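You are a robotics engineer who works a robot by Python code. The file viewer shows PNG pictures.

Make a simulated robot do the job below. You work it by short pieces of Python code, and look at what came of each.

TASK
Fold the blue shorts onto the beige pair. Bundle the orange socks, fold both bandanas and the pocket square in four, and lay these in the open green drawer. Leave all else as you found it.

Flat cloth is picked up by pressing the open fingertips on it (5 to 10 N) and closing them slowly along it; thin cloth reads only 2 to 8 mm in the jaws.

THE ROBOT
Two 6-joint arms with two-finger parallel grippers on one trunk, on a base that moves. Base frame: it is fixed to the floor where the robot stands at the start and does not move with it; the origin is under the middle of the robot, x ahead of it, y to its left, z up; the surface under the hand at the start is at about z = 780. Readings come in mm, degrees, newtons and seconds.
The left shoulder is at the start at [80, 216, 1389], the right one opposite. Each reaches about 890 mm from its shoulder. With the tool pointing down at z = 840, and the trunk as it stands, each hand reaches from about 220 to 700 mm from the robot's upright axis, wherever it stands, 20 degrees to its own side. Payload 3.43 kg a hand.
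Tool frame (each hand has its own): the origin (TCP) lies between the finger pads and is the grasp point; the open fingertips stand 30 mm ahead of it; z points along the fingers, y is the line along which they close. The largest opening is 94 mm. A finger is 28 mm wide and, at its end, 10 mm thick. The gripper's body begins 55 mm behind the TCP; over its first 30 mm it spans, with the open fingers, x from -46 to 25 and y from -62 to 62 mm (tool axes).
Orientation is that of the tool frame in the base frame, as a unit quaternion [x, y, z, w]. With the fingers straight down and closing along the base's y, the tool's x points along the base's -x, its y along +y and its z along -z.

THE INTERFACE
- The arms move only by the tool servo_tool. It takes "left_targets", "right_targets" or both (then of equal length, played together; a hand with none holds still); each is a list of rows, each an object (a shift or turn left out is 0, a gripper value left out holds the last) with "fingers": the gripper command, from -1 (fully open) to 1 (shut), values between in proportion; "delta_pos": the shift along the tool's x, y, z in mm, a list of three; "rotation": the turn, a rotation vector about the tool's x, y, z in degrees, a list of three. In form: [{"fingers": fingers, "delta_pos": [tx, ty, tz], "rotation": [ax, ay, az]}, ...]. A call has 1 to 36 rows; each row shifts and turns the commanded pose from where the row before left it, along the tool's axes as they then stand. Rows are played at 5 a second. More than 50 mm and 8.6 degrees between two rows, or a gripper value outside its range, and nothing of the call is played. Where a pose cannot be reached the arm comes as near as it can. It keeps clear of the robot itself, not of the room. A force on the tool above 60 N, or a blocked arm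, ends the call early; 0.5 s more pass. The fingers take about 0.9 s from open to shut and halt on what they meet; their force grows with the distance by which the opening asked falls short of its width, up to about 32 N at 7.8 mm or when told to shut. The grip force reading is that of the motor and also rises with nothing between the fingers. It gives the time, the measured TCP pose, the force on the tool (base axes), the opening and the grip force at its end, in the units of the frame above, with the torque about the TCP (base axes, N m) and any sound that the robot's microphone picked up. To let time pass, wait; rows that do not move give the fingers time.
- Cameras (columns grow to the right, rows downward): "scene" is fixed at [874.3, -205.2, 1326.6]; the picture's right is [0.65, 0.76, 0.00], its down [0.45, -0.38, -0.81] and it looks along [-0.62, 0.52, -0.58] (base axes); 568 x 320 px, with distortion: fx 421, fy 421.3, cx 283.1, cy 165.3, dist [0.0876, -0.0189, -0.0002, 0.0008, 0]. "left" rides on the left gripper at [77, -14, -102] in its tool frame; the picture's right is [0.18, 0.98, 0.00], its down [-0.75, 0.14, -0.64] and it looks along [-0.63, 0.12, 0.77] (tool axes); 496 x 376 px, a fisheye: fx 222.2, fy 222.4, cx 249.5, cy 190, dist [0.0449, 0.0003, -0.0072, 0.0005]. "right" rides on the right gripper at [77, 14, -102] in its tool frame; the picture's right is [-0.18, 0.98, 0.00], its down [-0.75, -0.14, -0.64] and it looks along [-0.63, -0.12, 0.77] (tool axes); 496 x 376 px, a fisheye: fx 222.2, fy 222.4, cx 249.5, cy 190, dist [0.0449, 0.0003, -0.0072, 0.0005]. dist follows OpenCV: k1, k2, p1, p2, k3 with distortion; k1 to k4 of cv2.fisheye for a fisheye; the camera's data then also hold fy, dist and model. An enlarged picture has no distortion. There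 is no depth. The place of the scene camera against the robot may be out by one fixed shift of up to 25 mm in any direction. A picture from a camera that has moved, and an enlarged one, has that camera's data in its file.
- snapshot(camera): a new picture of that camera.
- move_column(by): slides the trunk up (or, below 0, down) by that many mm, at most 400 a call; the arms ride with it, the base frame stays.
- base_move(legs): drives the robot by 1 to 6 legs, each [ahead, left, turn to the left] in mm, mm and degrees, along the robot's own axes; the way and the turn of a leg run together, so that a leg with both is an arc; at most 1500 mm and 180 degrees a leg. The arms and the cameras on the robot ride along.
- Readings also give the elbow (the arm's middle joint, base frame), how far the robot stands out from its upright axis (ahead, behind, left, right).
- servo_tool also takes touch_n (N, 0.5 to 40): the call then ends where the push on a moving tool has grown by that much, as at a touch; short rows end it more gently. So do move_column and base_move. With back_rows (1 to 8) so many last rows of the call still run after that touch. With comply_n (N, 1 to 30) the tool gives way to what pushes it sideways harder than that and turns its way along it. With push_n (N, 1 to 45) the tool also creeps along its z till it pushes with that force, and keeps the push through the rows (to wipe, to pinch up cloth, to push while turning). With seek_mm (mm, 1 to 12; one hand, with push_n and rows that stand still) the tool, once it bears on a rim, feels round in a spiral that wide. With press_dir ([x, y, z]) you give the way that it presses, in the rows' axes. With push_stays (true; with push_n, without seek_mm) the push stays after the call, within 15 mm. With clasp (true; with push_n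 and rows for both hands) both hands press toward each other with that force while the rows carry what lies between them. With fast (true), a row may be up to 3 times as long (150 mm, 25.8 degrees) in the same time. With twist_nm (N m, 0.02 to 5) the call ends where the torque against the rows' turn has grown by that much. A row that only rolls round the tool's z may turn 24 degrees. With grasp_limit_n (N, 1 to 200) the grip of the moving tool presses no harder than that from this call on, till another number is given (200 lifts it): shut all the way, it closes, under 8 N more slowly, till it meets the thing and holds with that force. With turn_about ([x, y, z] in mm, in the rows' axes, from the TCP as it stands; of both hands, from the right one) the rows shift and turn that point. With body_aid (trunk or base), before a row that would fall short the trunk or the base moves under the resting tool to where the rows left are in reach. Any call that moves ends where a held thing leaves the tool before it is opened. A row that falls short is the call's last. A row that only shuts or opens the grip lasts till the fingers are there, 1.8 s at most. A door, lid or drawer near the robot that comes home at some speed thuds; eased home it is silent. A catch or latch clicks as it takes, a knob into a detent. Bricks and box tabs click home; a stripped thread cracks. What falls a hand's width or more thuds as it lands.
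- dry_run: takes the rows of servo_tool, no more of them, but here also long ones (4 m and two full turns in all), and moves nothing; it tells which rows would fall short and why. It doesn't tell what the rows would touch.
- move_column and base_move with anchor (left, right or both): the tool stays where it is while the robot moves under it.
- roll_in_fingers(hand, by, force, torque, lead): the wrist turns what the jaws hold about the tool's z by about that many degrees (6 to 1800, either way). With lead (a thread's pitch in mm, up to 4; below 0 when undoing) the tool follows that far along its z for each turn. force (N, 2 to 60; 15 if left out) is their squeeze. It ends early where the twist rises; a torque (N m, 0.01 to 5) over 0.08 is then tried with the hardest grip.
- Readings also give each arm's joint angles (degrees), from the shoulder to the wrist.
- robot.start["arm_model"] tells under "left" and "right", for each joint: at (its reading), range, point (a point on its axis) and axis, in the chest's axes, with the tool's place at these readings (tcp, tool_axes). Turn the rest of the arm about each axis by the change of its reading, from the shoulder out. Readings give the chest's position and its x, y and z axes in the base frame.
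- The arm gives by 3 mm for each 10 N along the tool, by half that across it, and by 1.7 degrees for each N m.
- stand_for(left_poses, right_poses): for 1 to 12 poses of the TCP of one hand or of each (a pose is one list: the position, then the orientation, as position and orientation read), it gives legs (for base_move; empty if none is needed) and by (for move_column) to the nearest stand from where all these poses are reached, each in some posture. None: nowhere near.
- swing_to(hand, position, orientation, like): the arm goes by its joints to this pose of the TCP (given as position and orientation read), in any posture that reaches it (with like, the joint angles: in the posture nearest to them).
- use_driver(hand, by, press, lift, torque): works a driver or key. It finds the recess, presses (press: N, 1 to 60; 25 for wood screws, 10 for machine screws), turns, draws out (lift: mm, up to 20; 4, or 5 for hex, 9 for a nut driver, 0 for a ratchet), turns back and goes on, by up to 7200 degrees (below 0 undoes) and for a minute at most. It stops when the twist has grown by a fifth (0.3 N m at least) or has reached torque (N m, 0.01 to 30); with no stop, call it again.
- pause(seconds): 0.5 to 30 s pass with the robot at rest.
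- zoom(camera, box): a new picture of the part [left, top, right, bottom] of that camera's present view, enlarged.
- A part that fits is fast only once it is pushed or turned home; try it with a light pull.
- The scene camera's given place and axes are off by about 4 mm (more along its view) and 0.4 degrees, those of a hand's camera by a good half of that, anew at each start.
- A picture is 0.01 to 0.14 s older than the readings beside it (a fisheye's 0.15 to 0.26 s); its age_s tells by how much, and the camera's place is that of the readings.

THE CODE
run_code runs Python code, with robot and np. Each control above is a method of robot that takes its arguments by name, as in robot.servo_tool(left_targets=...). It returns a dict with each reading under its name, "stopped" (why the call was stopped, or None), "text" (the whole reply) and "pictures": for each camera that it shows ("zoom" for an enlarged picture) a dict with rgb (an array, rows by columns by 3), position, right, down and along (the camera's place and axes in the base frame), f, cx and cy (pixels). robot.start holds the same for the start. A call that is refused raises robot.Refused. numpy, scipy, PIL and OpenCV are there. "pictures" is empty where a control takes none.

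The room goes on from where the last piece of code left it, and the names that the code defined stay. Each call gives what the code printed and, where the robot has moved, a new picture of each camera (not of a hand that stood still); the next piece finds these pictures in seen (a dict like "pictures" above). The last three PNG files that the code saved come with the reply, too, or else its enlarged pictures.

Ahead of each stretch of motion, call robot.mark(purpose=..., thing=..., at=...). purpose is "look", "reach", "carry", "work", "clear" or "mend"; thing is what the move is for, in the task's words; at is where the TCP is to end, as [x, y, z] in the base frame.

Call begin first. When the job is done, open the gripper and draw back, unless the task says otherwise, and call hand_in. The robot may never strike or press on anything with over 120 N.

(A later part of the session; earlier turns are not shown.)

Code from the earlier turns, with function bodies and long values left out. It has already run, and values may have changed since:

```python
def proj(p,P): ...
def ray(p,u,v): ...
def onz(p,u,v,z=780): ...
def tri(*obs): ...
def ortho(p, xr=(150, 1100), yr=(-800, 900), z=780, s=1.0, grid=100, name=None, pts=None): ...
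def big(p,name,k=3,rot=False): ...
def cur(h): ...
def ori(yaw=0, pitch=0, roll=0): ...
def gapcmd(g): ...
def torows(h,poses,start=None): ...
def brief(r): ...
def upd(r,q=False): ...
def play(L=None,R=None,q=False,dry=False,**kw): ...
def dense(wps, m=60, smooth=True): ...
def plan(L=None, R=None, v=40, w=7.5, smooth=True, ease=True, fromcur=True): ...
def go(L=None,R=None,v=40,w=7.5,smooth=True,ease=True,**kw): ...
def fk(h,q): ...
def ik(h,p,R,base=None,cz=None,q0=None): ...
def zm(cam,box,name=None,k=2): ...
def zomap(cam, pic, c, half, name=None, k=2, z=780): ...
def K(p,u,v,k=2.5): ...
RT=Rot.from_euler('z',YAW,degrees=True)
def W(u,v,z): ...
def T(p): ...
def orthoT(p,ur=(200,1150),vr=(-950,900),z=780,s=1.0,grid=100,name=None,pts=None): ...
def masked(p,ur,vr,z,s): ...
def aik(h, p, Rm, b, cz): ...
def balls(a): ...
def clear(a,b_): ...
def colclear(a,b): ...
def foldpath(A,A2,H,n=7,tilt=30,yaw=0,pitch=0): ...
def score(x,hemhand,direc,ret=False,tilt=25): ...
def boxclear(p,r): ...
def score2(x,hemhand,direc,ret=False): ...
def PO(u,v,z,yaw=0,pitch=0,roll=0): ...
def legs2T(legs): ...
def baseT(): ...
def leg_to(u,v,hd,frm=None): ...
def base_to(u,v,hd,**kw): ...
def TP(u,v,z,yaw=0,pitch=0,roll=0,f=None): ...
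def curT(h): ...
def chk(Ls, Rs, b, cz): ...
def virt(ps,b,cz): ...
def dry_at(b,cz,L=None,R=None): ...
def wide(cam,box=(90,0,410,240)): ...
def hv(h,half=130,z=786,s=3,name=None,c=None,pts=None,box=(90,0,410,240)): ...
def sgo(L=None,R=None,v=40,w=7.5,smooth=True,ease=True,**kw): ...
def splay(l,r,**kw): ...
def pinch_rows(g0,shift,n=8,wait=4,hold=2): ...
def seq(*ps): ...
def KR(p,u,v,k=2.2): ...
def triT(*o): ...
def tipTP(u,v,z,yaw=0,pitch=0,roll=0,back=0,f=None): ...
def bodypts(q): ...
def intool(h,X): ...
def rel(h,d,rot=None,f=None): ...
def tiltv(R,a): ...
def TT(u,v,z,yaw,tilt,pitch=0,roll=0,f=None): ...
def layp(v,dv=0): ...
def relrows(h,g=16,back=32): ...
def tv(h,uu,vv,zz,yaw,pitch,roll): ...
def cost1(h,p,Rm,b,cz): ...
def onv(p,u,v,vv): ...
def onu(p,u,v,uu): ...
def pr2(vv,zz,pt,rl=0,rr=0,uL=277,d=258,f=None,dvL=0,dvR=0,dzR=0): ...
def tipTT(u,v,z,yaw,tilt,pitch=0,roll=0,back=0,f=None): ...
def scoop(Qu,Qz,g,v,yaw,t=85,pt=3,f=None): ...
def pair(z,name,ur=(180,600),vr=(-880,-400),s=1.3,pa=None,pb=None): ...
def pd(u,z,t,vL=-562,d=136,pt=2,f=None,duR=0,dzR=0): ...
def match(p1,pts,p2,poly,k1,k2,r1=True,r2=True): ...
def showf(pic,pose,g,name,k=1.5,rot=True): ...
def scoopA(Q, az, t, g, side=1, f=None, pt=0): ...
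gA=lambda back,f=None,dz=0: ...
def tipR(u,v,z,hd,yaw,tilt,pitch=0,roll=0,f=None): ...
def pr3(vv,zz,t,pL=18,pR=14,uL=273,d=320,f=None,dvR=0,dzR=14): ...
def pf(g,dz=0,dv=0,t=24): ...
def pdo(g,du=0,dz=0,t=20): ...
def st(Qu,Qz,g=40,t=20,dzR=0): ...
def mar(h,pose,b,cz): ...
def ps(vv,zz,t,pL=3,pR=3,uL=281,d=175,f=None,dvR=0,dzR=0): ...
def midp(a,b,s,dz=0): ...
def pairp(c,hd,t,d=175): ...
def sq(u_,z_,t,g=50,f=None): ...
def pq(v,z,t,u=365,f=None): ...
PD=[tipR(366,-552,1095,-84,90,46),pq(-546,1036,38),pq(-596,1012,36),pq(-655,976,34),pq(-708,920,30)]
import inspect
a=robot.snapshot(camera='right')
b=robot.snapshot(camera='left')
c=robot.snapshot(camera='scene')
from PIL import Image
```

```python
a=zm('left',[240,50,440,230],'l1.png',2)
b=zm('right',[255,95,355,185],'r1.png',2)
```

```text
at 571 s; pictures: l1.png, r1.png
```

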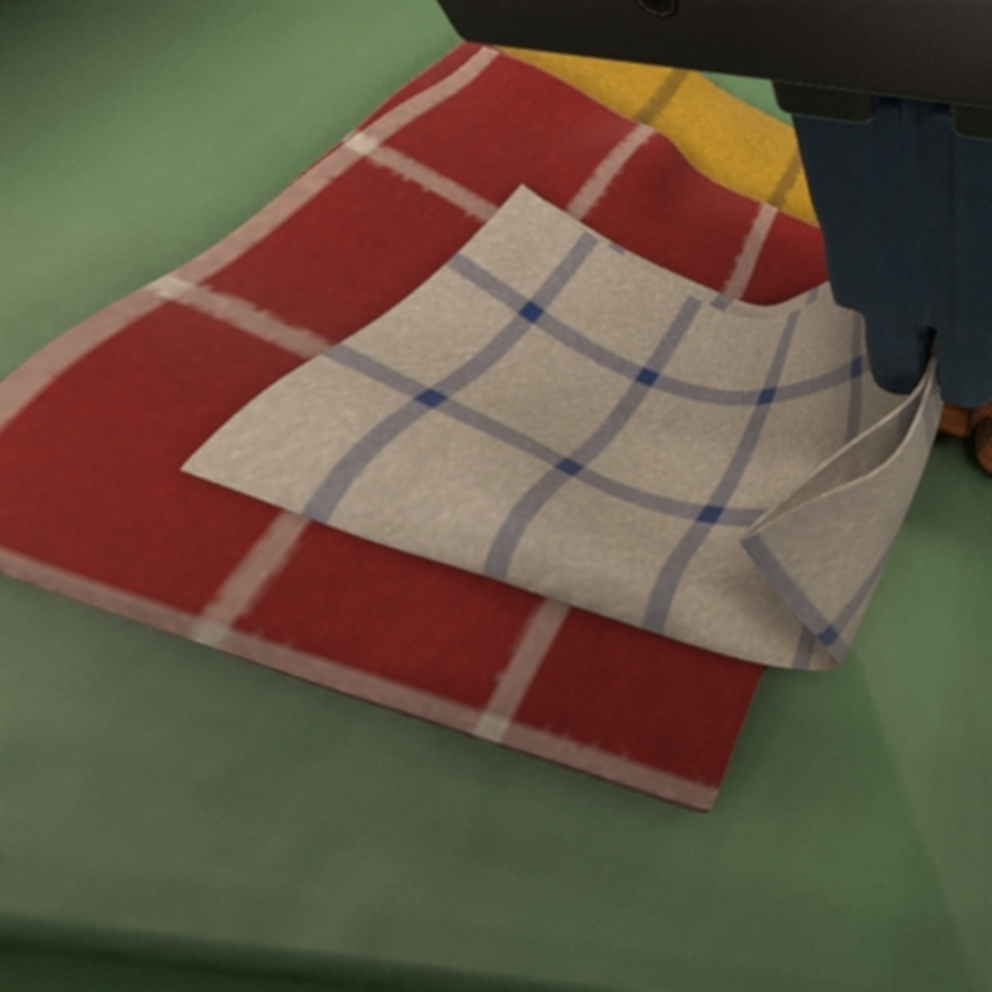

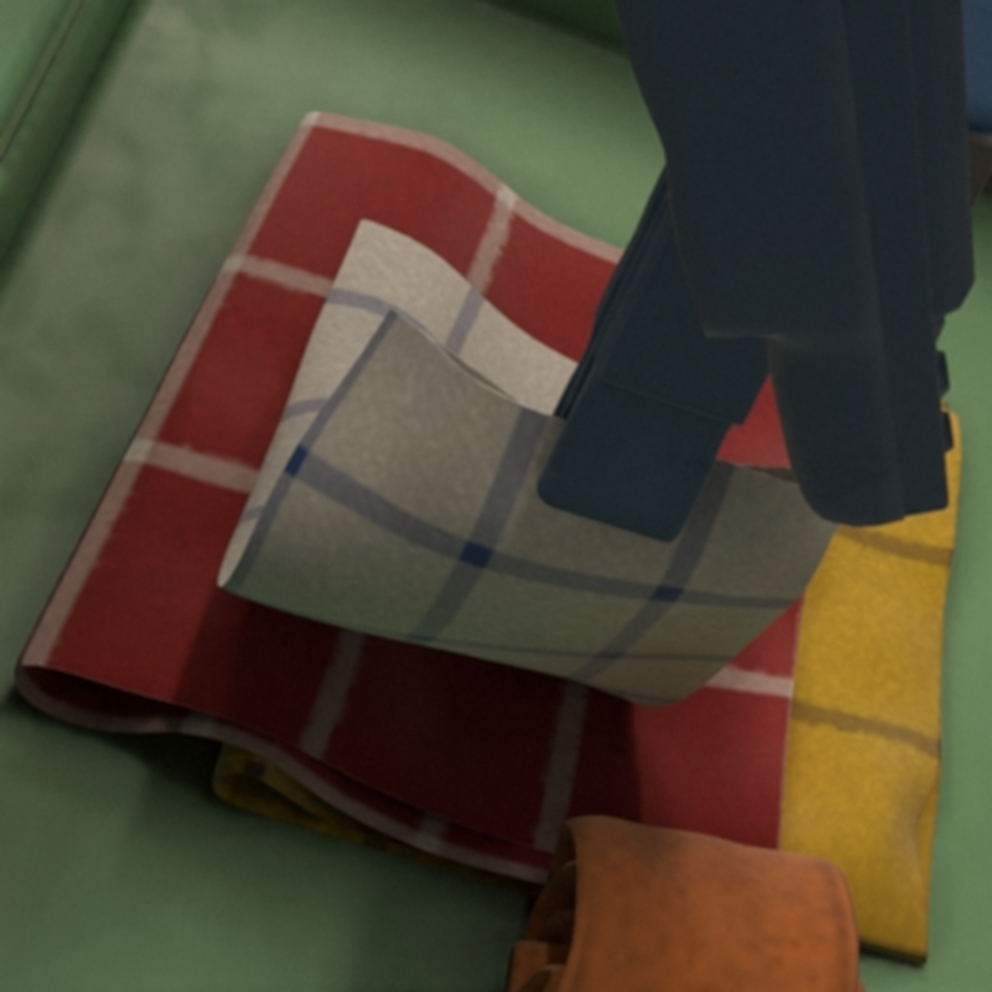

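```python
print('tail near',triT(KR(a,182,468,2),KR(b,362,221,2)))
print('held near',triT(KR(a,743,538,2),KR(b,394,312,2)))
print('tail far',T(onz(*KR(a,522,185,2),z=813)))
robot.mark(purpose='work',thing='pocket square',at=[float(x) for x in pq(-612,846,28)[0]])
r=sgo([pq(-665,905,30),pq(-628,872,28),pq(-612,846,28)],None,v=15)
print(r['text'] if isinstance(r,dict) else r)
a=zm('left',[215,40,415,220],'l1.png',2)
b=zm('right',[255,95,355,185],'r1.png',2)
```

```text
tail near (array([ 315. , -581.5,  826.8]), array([1.1, 1.1]))
held near (array([ 315.2, -679.7,  921. ]), array([0.6, 0.6]))
tail far [ 418.8 -596.6  813. ]
t=573.8 stopped=None
 left: p=[448.8, -537.0, 872.8] q=[-0.073, 0.968, -0.24, 0.018] F=[0.4, -1.4, 0.0] gap=2.4 gf=32.0 j=[-10.5, 23.7, 0.0, 60.7, 27.7, -80.0, 7.0]
 right: p=[434.8, -781.1, 1165.1] q=[0.79, -0.547, 0.14, -0.239] F=[2.1, 0.1, 1.8] gap=15.9 gf=0.1 j=[4.3, 13.9, 0.0, 132.0, 12.1, -114.9, -98.5]
 base=[-107.2, -646.3, 8.2] chest=[-105.2, -647.9, 1439.4]
 left joints allow a turn about the tool's z of: [180.0, -160.0]
t: 573.8
left_position: [448.8, -537.0, 872.8]
left_orientation: [-0.073, 0.968, -0.24, 0.018]
left_ft_force: [0.4, -1.4, 0.0]
left_torque: [0.32, -0.14, -0.07]
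left_finger_gap: 2.4
left_grasp_force: 32.0
left_joint angles: [-10.5, 23.7, 0.0, 60.7, 27.7, -80.0, 7.0]
left_elbow: [122.0, -430.0, 1122.0]
right_position: [434.8, -781.1, 1165.1]
right_orientation: [0.79, -0.547, 0.14, -0.239]
right_ft_force: [2.1, 0.1, 1.8]
right_torque: [-0.3, 0.35, 0.11]
right_finger_gap: 15.9
right_grasp_force: 0.1
right_joint angles: [4.3, 13.9, 0.0, 132.0, 12.1, -114.9, -98.5]
right_elbow: [127.0, -841.0, 1096.9]
left joints allow a turn about the tool's z of: [180.0, -160.0]
trunk travel left (down, up): [-771.0, 69.0]
robot x, y, heading: [-107.2, -646.3, 8.2]
stands out: [610.0, 390.0, 350.0, 330.0]
chest position: [-105.2, -647.9, 1439.4]
chest axes: [[0.9898, 0.1425, -0.0002], [-0.1425, 0.9898, 0.0], [0.0002, 0.0, 1.0]]
at 574 s; pictures: scene, left, l1.png, r1.png
```

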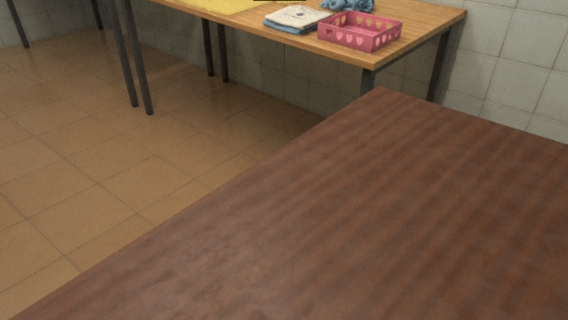

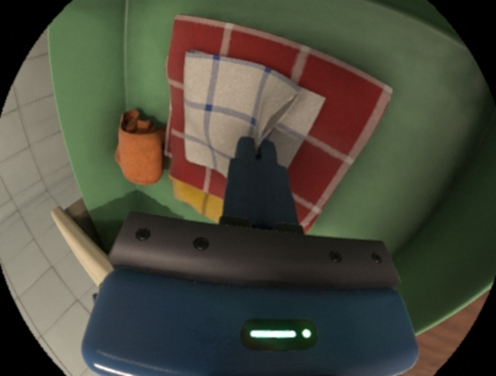

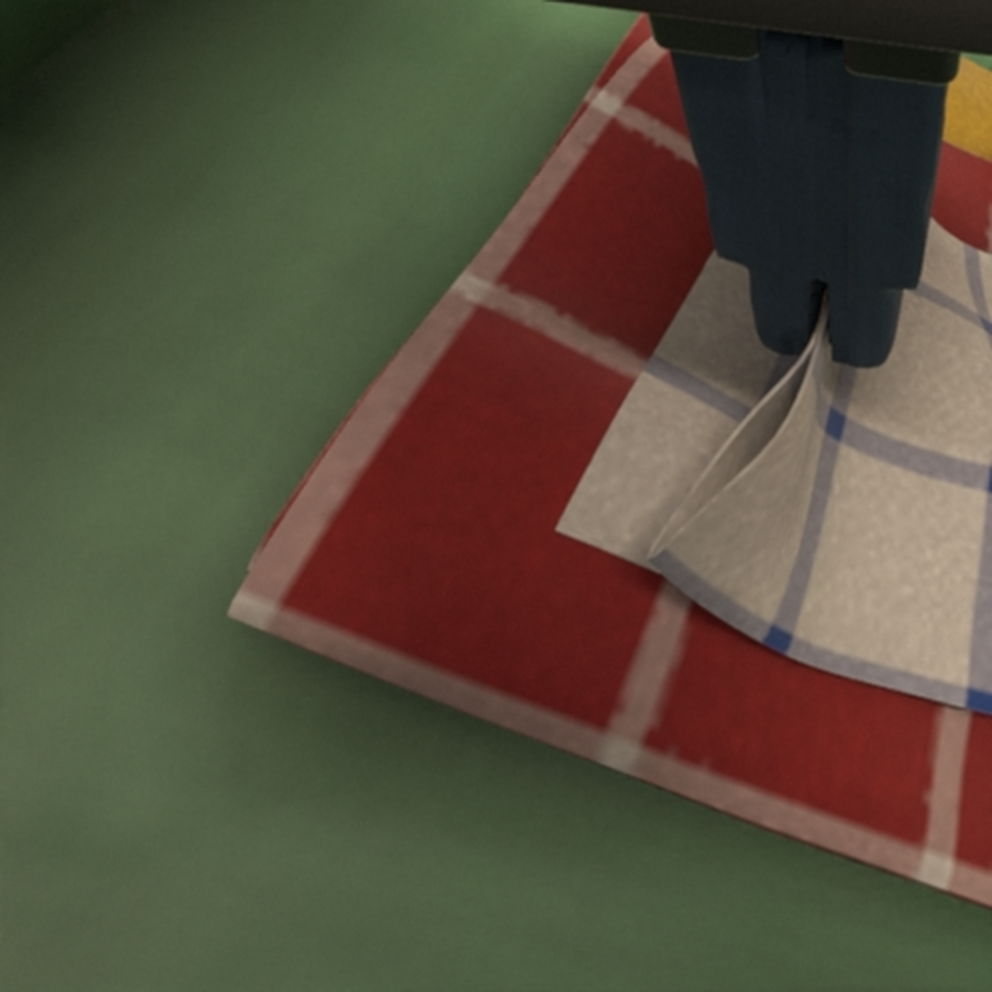

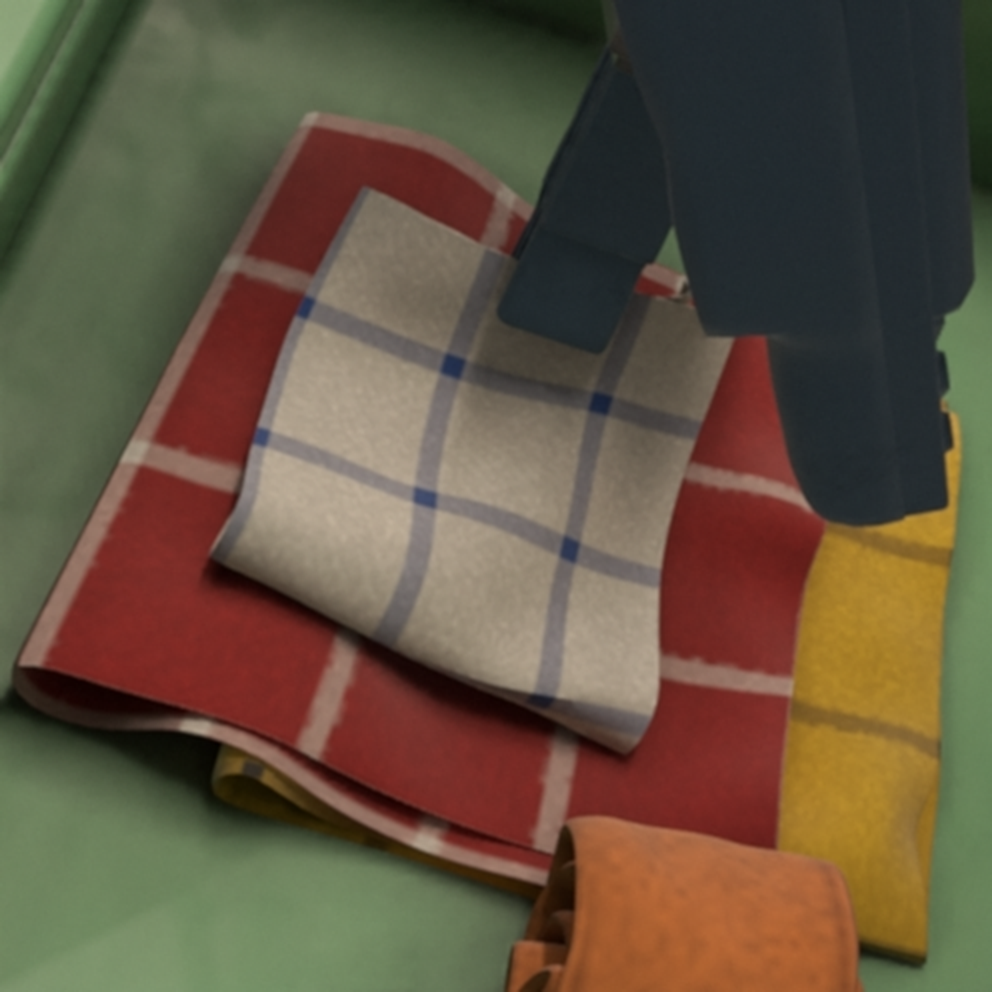

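```python
print('held near',triT(KR(a,650,555,2),KR(b,365,188,2)))
print('tail near',T(onz(*KR(a,556,529,2),z=826)))
print('dot1',triT(KR(a,778,639,2),KR(b,305,307,2)))
print('dot2',triT(KR(a,834,424,2),KR(b,452,366,2)))
print('dot3',triT(KR(a,980,700,2),KR(b,260,437,2)))
print('fold near',T(onz(*KR(b,213,555,2),z=822)),'fold far',T(onz(*KR(b,632,750,2),z=818)))
p,R=cur('left'); print(T(p+30*R.apply([0,0,1])))
```

```text
held near (array([ 310.4, -589.6,  849. ]), array([0.9, 0.9]))
tail near [ 315.3 -578.5  826. ]
dot1 (array([ 307.7, -617.6,  832.5]), array([1., 1.]))
dot2 (array([ 345.9, -620. ,  831.5]), array([0.6, 0.6]))
dot3 (array([ 307.7, -656.8,  833.2]), array([1.1, 1.1]))
fold near [ 306.4 -682.   822. ] fold far [ 412.1 -699.5  818. ]
[ 364.5 -611.5  846.3]
at 574 s; pictures: none, as the robot has not moved
```

```python
robot.mark(purpose='work',thing='pocket square',at=[float(x) for x in pq(-603,831,28,u=369)[0]])
r=sgo([pq(-603,831,28,u=369)],None,v=8)
print(r['text'].split('\n')[1] if isinstance(r,dict) else r)
P=relrows('left',16,32)
robot.mark(purpose='clear',thing='pocket square',at=[float(x) for x in P[-1][0]])
r=splay(P,None)
a=zm('left',[165,40,365,220],'l1.png',2)
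b=zm('right',[255,95,355,185],'r1.png',2)
```

```text
t=574.9 stopped=None
 left: p=[452.3, -528.5, 857.4] q=[-0.073, 0.968, -0.24, 0.017] F=[1.7, -1.5, 0.1] gap=2.4 gf=32.5 j=[-9.4, 25.2, 0.0, 55.4, 28.2, -77.1, 4.3]
 right: p=[434.9, -781.1, 1165.0] q=[0.79, -0.547, 0.14, -0.239] F=[2.2, 0.1, 1.9] gap=15.9 gf=0.0 j=[4.3, 13.9, 0.0, 132.0, 12.1, -114.9, -98.5]
 base=[-107.3, -646.3, 8.2] chest=[-105.1, -647.8, 1439.4]
 left joints allow a turn about the tool's z of: [170.0, -160.0]
left_position: [452.3, -528.5, 857.4]
t=576.6 stopped=None
 left: p=[450.2, -520.2, 889.4] q=[-0.073, 0.968, -0.24, 0.018] F=[1.2, 0.1, -1.4] gap=16.2 gf=0.0 j=[-8.5, 23.2, 0.0, 64.4, 27.7, -83.8, 6.8]
 right: p=[434.8, -781.1, 1165.1] q=[0.79, -0.547, 0.14, -0.239] F=[2.2, 0.2, 1.7] gap=15.9 gf=0.1 j=[4.3, 13.9, 0.0, 132.0, 12.1, -114.9, -98.5]
 base=[-107.3, -646.3, 8.2] chest=[-105.2, -647.9, 1439.4]
 left joints allow a turn about the tool's z of: [170.0, -160.0]
at 577 s; pictures: scene, left, l1.png, r1.png
```

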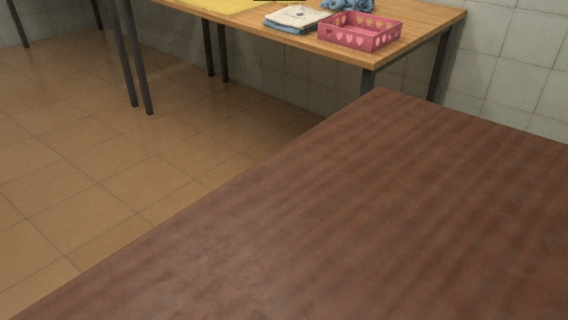

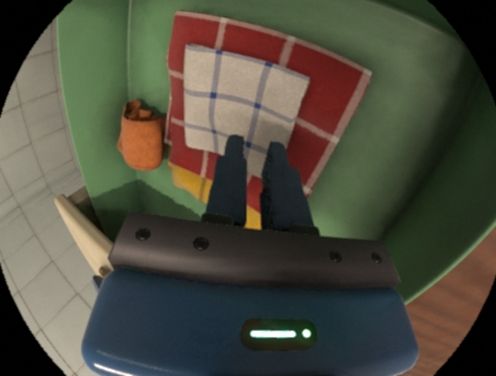

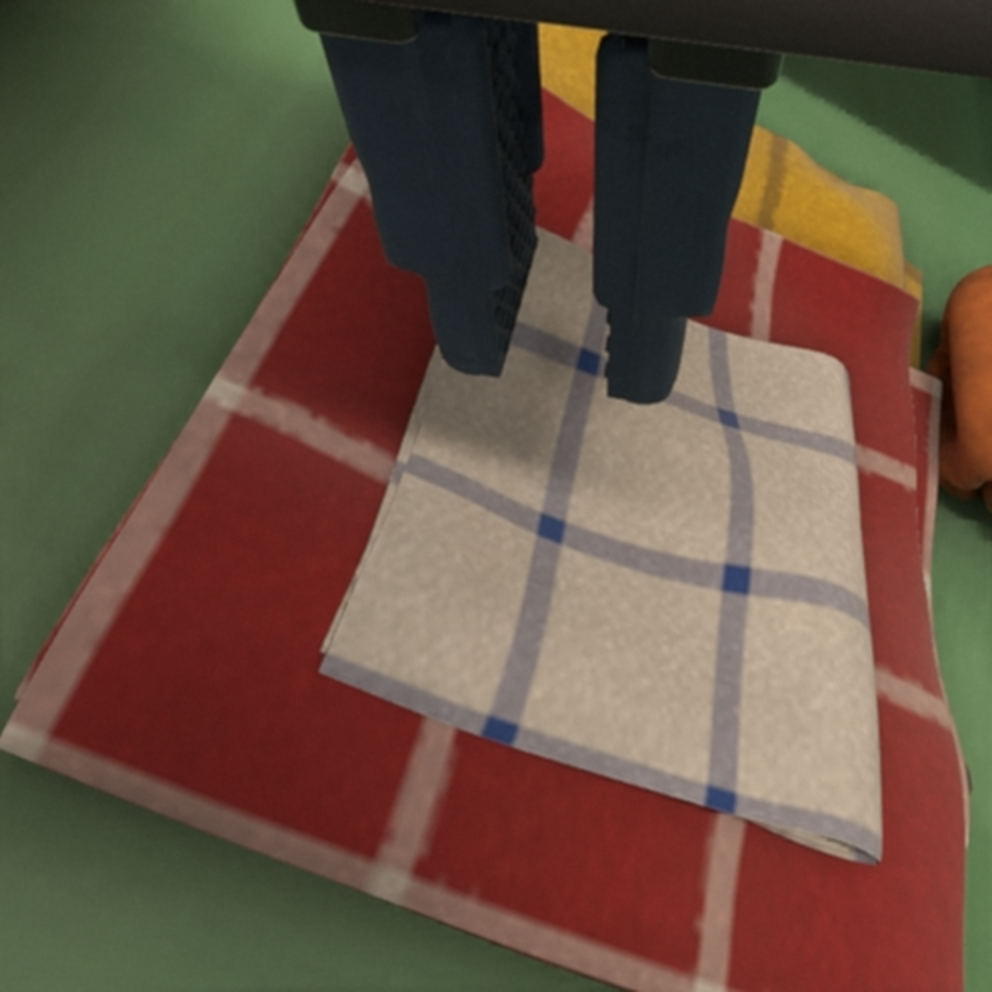

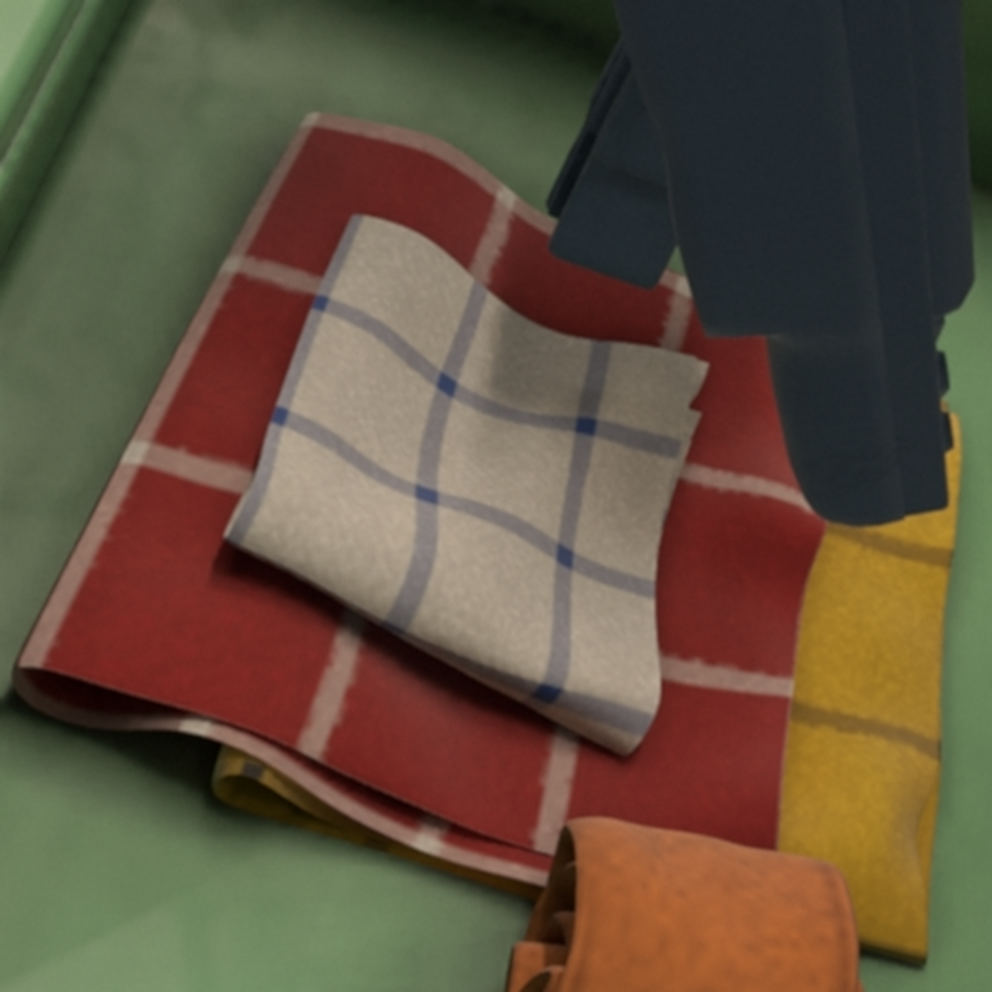

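```python
L=[pq(-592,950,26,u=365),pq(-575,1030,22,u=345,f=-1),pq(-555,1090,18,u=310,f=-1)]
pr,Rr=cur('right')
Rw=[(pr,Rr,None),(pr,Rr,-1),(pr,Rr,-1)]
robot.mark(purpose='clear',thing='pocket square',at=[float(x) for x in L[-1][0]])
r=sgo(L,Rw,v=35)
a=zm('left',[110,60,370,260],'l1.png',2)
b=zm('right',[225,45,405,215],'r1.png',2)
c=zm('right',[95,55,245,205],'r2.png',2)
```

```text
Traceback (most recent call last):
  File "code203", line 5, in <module>
    r=sgo(L,Rw,v=35)
  File "code25", line 3, in sgo
    l,r=plan(L,R,v,w,smooth,ease); return splay(l,r,**kw)
                                          ~~~~~^^^^^^^^^^
  File "code25", line 11, in splay
    if 'every row is in reach' not in t: raise RuntimeError(t)
                                         ^^^^^^^^^^^^^^^^^^^^^
RuntimeError: left hand would fall short: row 7, 8, 9 (row 7: joint 5 at its end (1 is at the shoulder); short by 21.0 mm and 1.0 degrees; no clear posture reaches the last pose from here; it does with the base 0.0 mm ahead and 200.0 to the left; it does with the tool turned by [-9.0, -12.0, 3.0] degrees about the base axes; with body_aid the robot looks for a place from which the rows are in reach)
at 577 s; pictures: scene
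```

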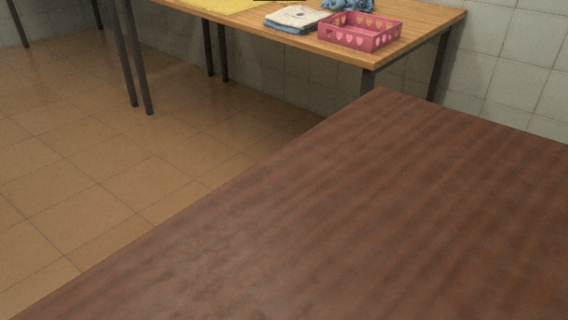

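```python
def ok(L,Rw):
    l,r=plan(L,Rw,35,7.5,True,True)
    t=robot.dry_run(left_targets=torows('left',l),right_targets=torows('right',r))['text']
    return 'every row is in reach' in t,t
best=None
for pit in (15,-15,22,-22):
    L=[pq(-592,950,26,u=365),tipR(360,-578,1015,-90,90,24,pitch=pit*.5,f=-1),tipR(350,-560,1070,-90,90,22,pitch=pit,f=-1)]
    g,t=ok(L,Rw); print(pit,g,RT.inv().apply(L[-1][1].apply([0,0,1])).round(2),T(L[-1][0]),t[:120])
    if g and best is None: best=L
```

```text
15 True [ 0.26 -0.36 -0.9 ] [ 342.2 -549.1 1096.9] every row is in reach
-15 False [-0.26 -0.36 -0.9 ] [ 357.8 -549.1 1096.9] left hand would fall short: row 6, 7, 8 (row 6: joint 5 at its end (1 is at the shoulder); short by 9.0 mm and 1.0 degre
22 True [ 0.37 -0.35 -0.86] [ 338.8 -549.6 1095.8] every row is in reach
-22 False [-0.37 -0.35 -0.86] [ 361.2 -549.6 1095.8] left hand would fall short: row 6, 7, 8 (row 6: joint 5 at its end (1 is at the shoulder); short by 15.0 mm and 3.0 degr
at 577 s; pictures: scene
```

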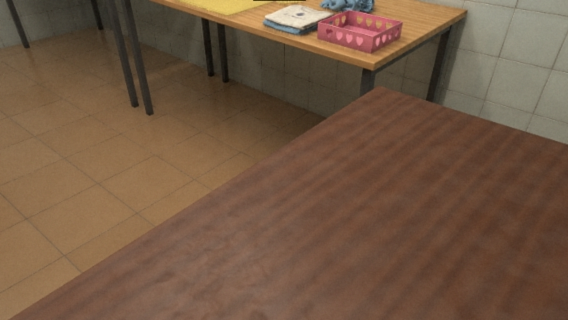

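```python
robot.mark(purpose='clear',thing='pocket square',at=[float(x) for x in best[-1][0]])
r=sgo(best,Rw,v=35)
a=zm('left',[130,90,330,270],'l1.png',2)
b=zm('right',[225,45,405,215],'r1.png',2)
c=zm('right',[95,55,245,205],'r2.png',2)
```

```text
t=579.3 stopped=None
 left: p=[420.2, -490.9, 1096.5] q=[-0.097, 0.968, -0.182, 0.14] F=[1.8, -0.7, -1.4] gap=94.0 gf=0.0 j=[-8.3, 17.8, 0.0, 111.9, 20.2, -109.5, 21.7]
 right: p=[433.7, -782.0, 1165.1] q=[0.79, -0.547, 0.14, -0.238] F=[2.5, 0.4, 0.5] gap=94.0 gf=0.0 j=[4.4, 13.8, 0.0, 132.1, 12.3, -115.1, -98.5]
 base=[-107.3, -646.3, 8.2] chest=[-105.2, -647.8, 1439.4]
 left joints allow a turn about the tool's z of: [190.0, -150.0] | right joints allow a turn about the tool's z of: [270.0, -70.0]
at 579 s; pictures: scene, right, left, l1.png, r1.png, r2.png
```

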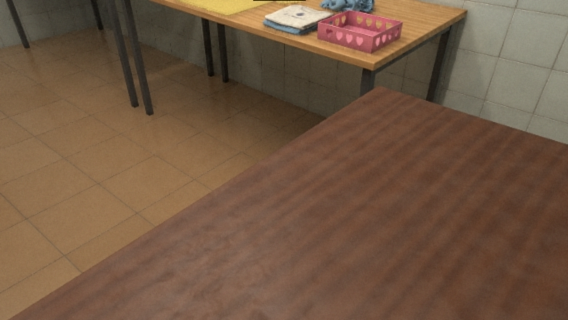

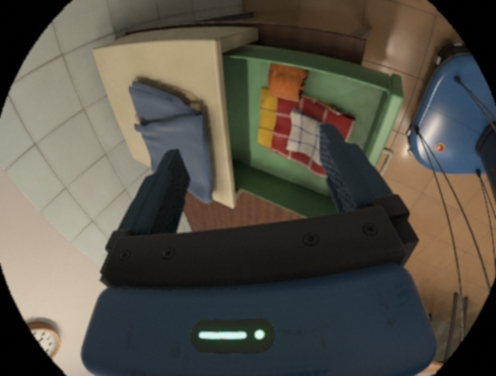

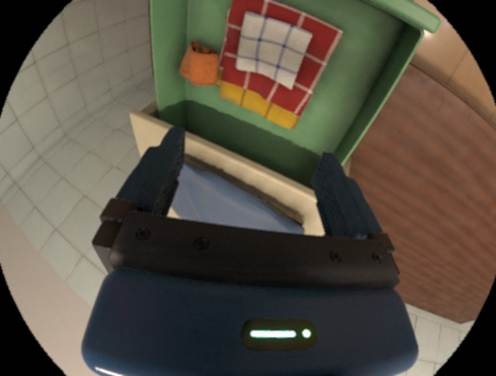

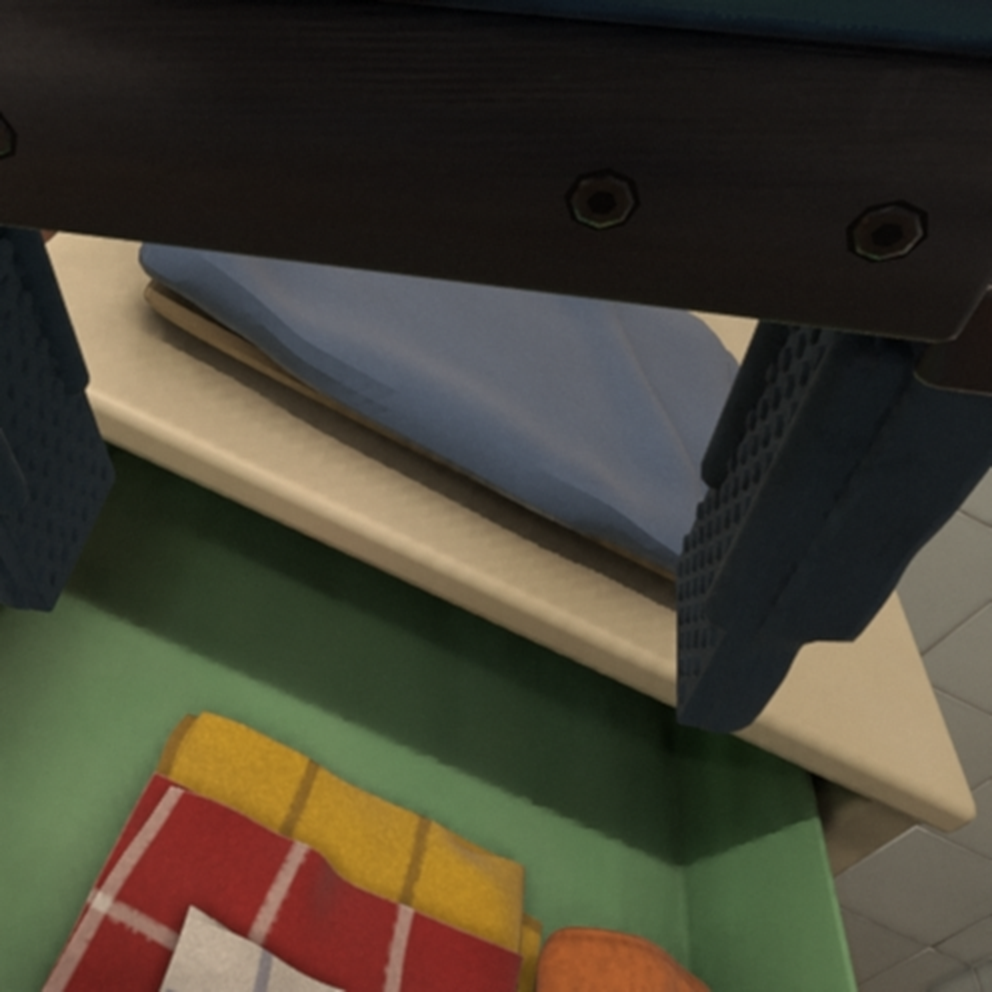

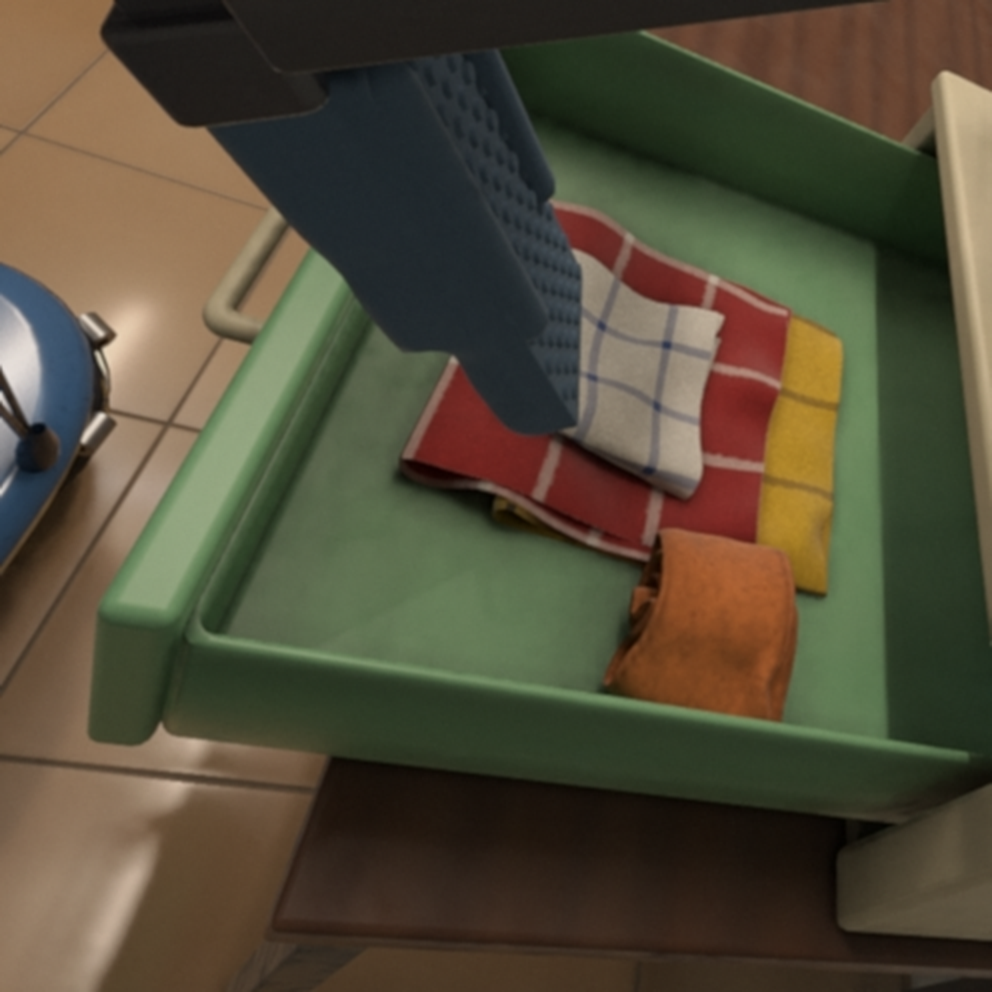

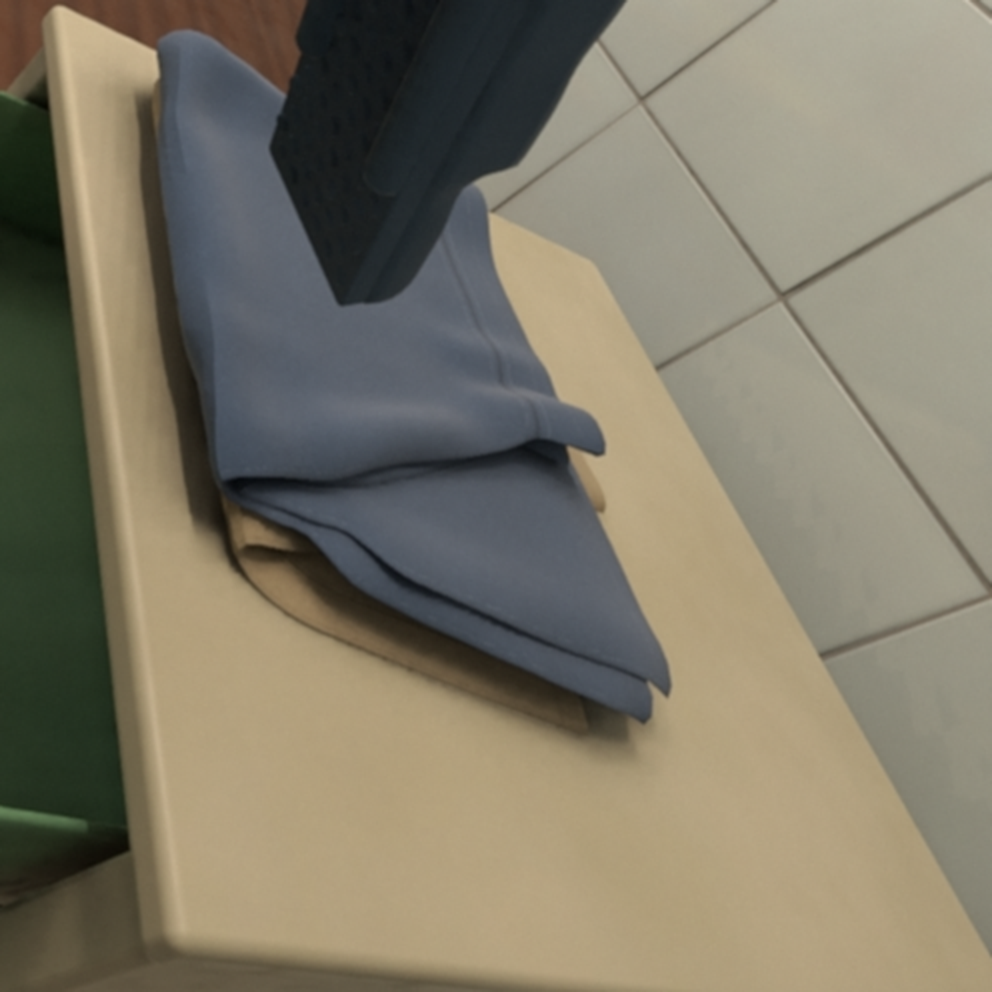

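```python
a=zm('left',[170,0,350,140],'l1.png',2)
```

```text
at 579 s; pictures: l1.png
```

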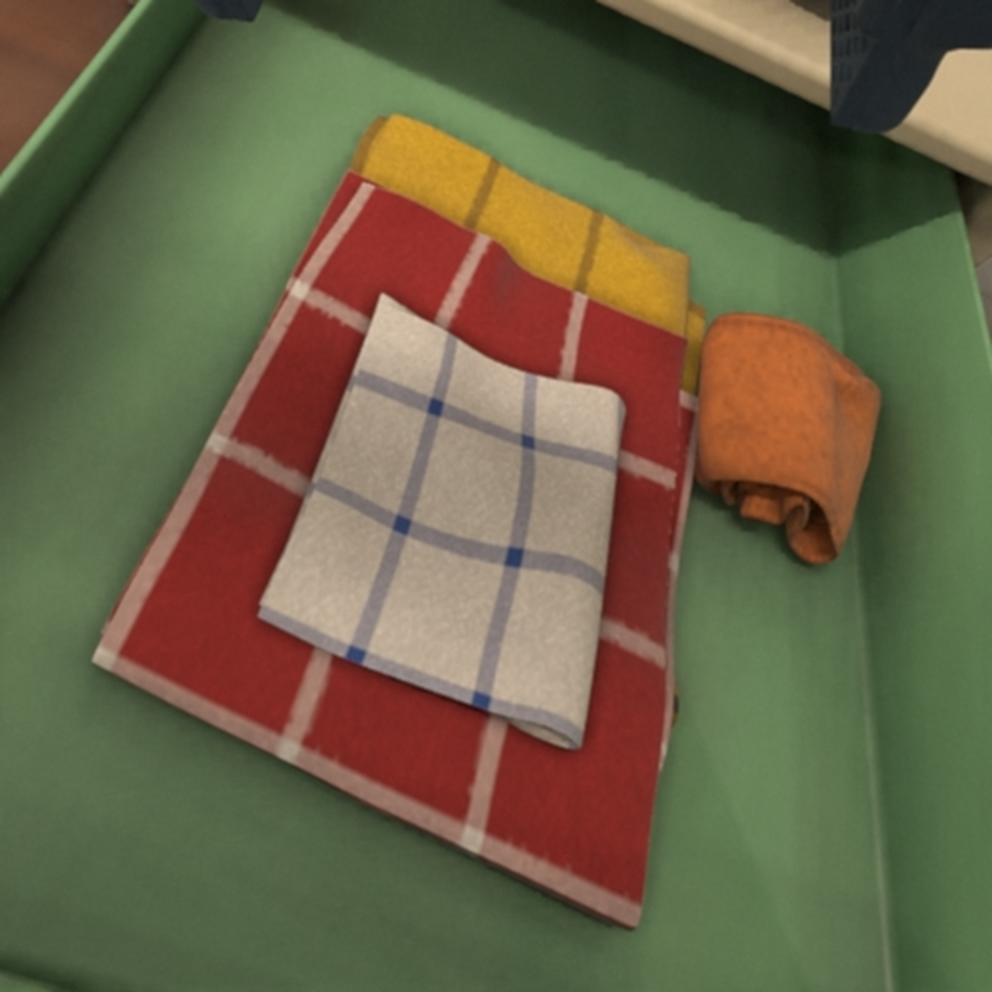

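Request:
hand_in()

```text
Handed in.
```

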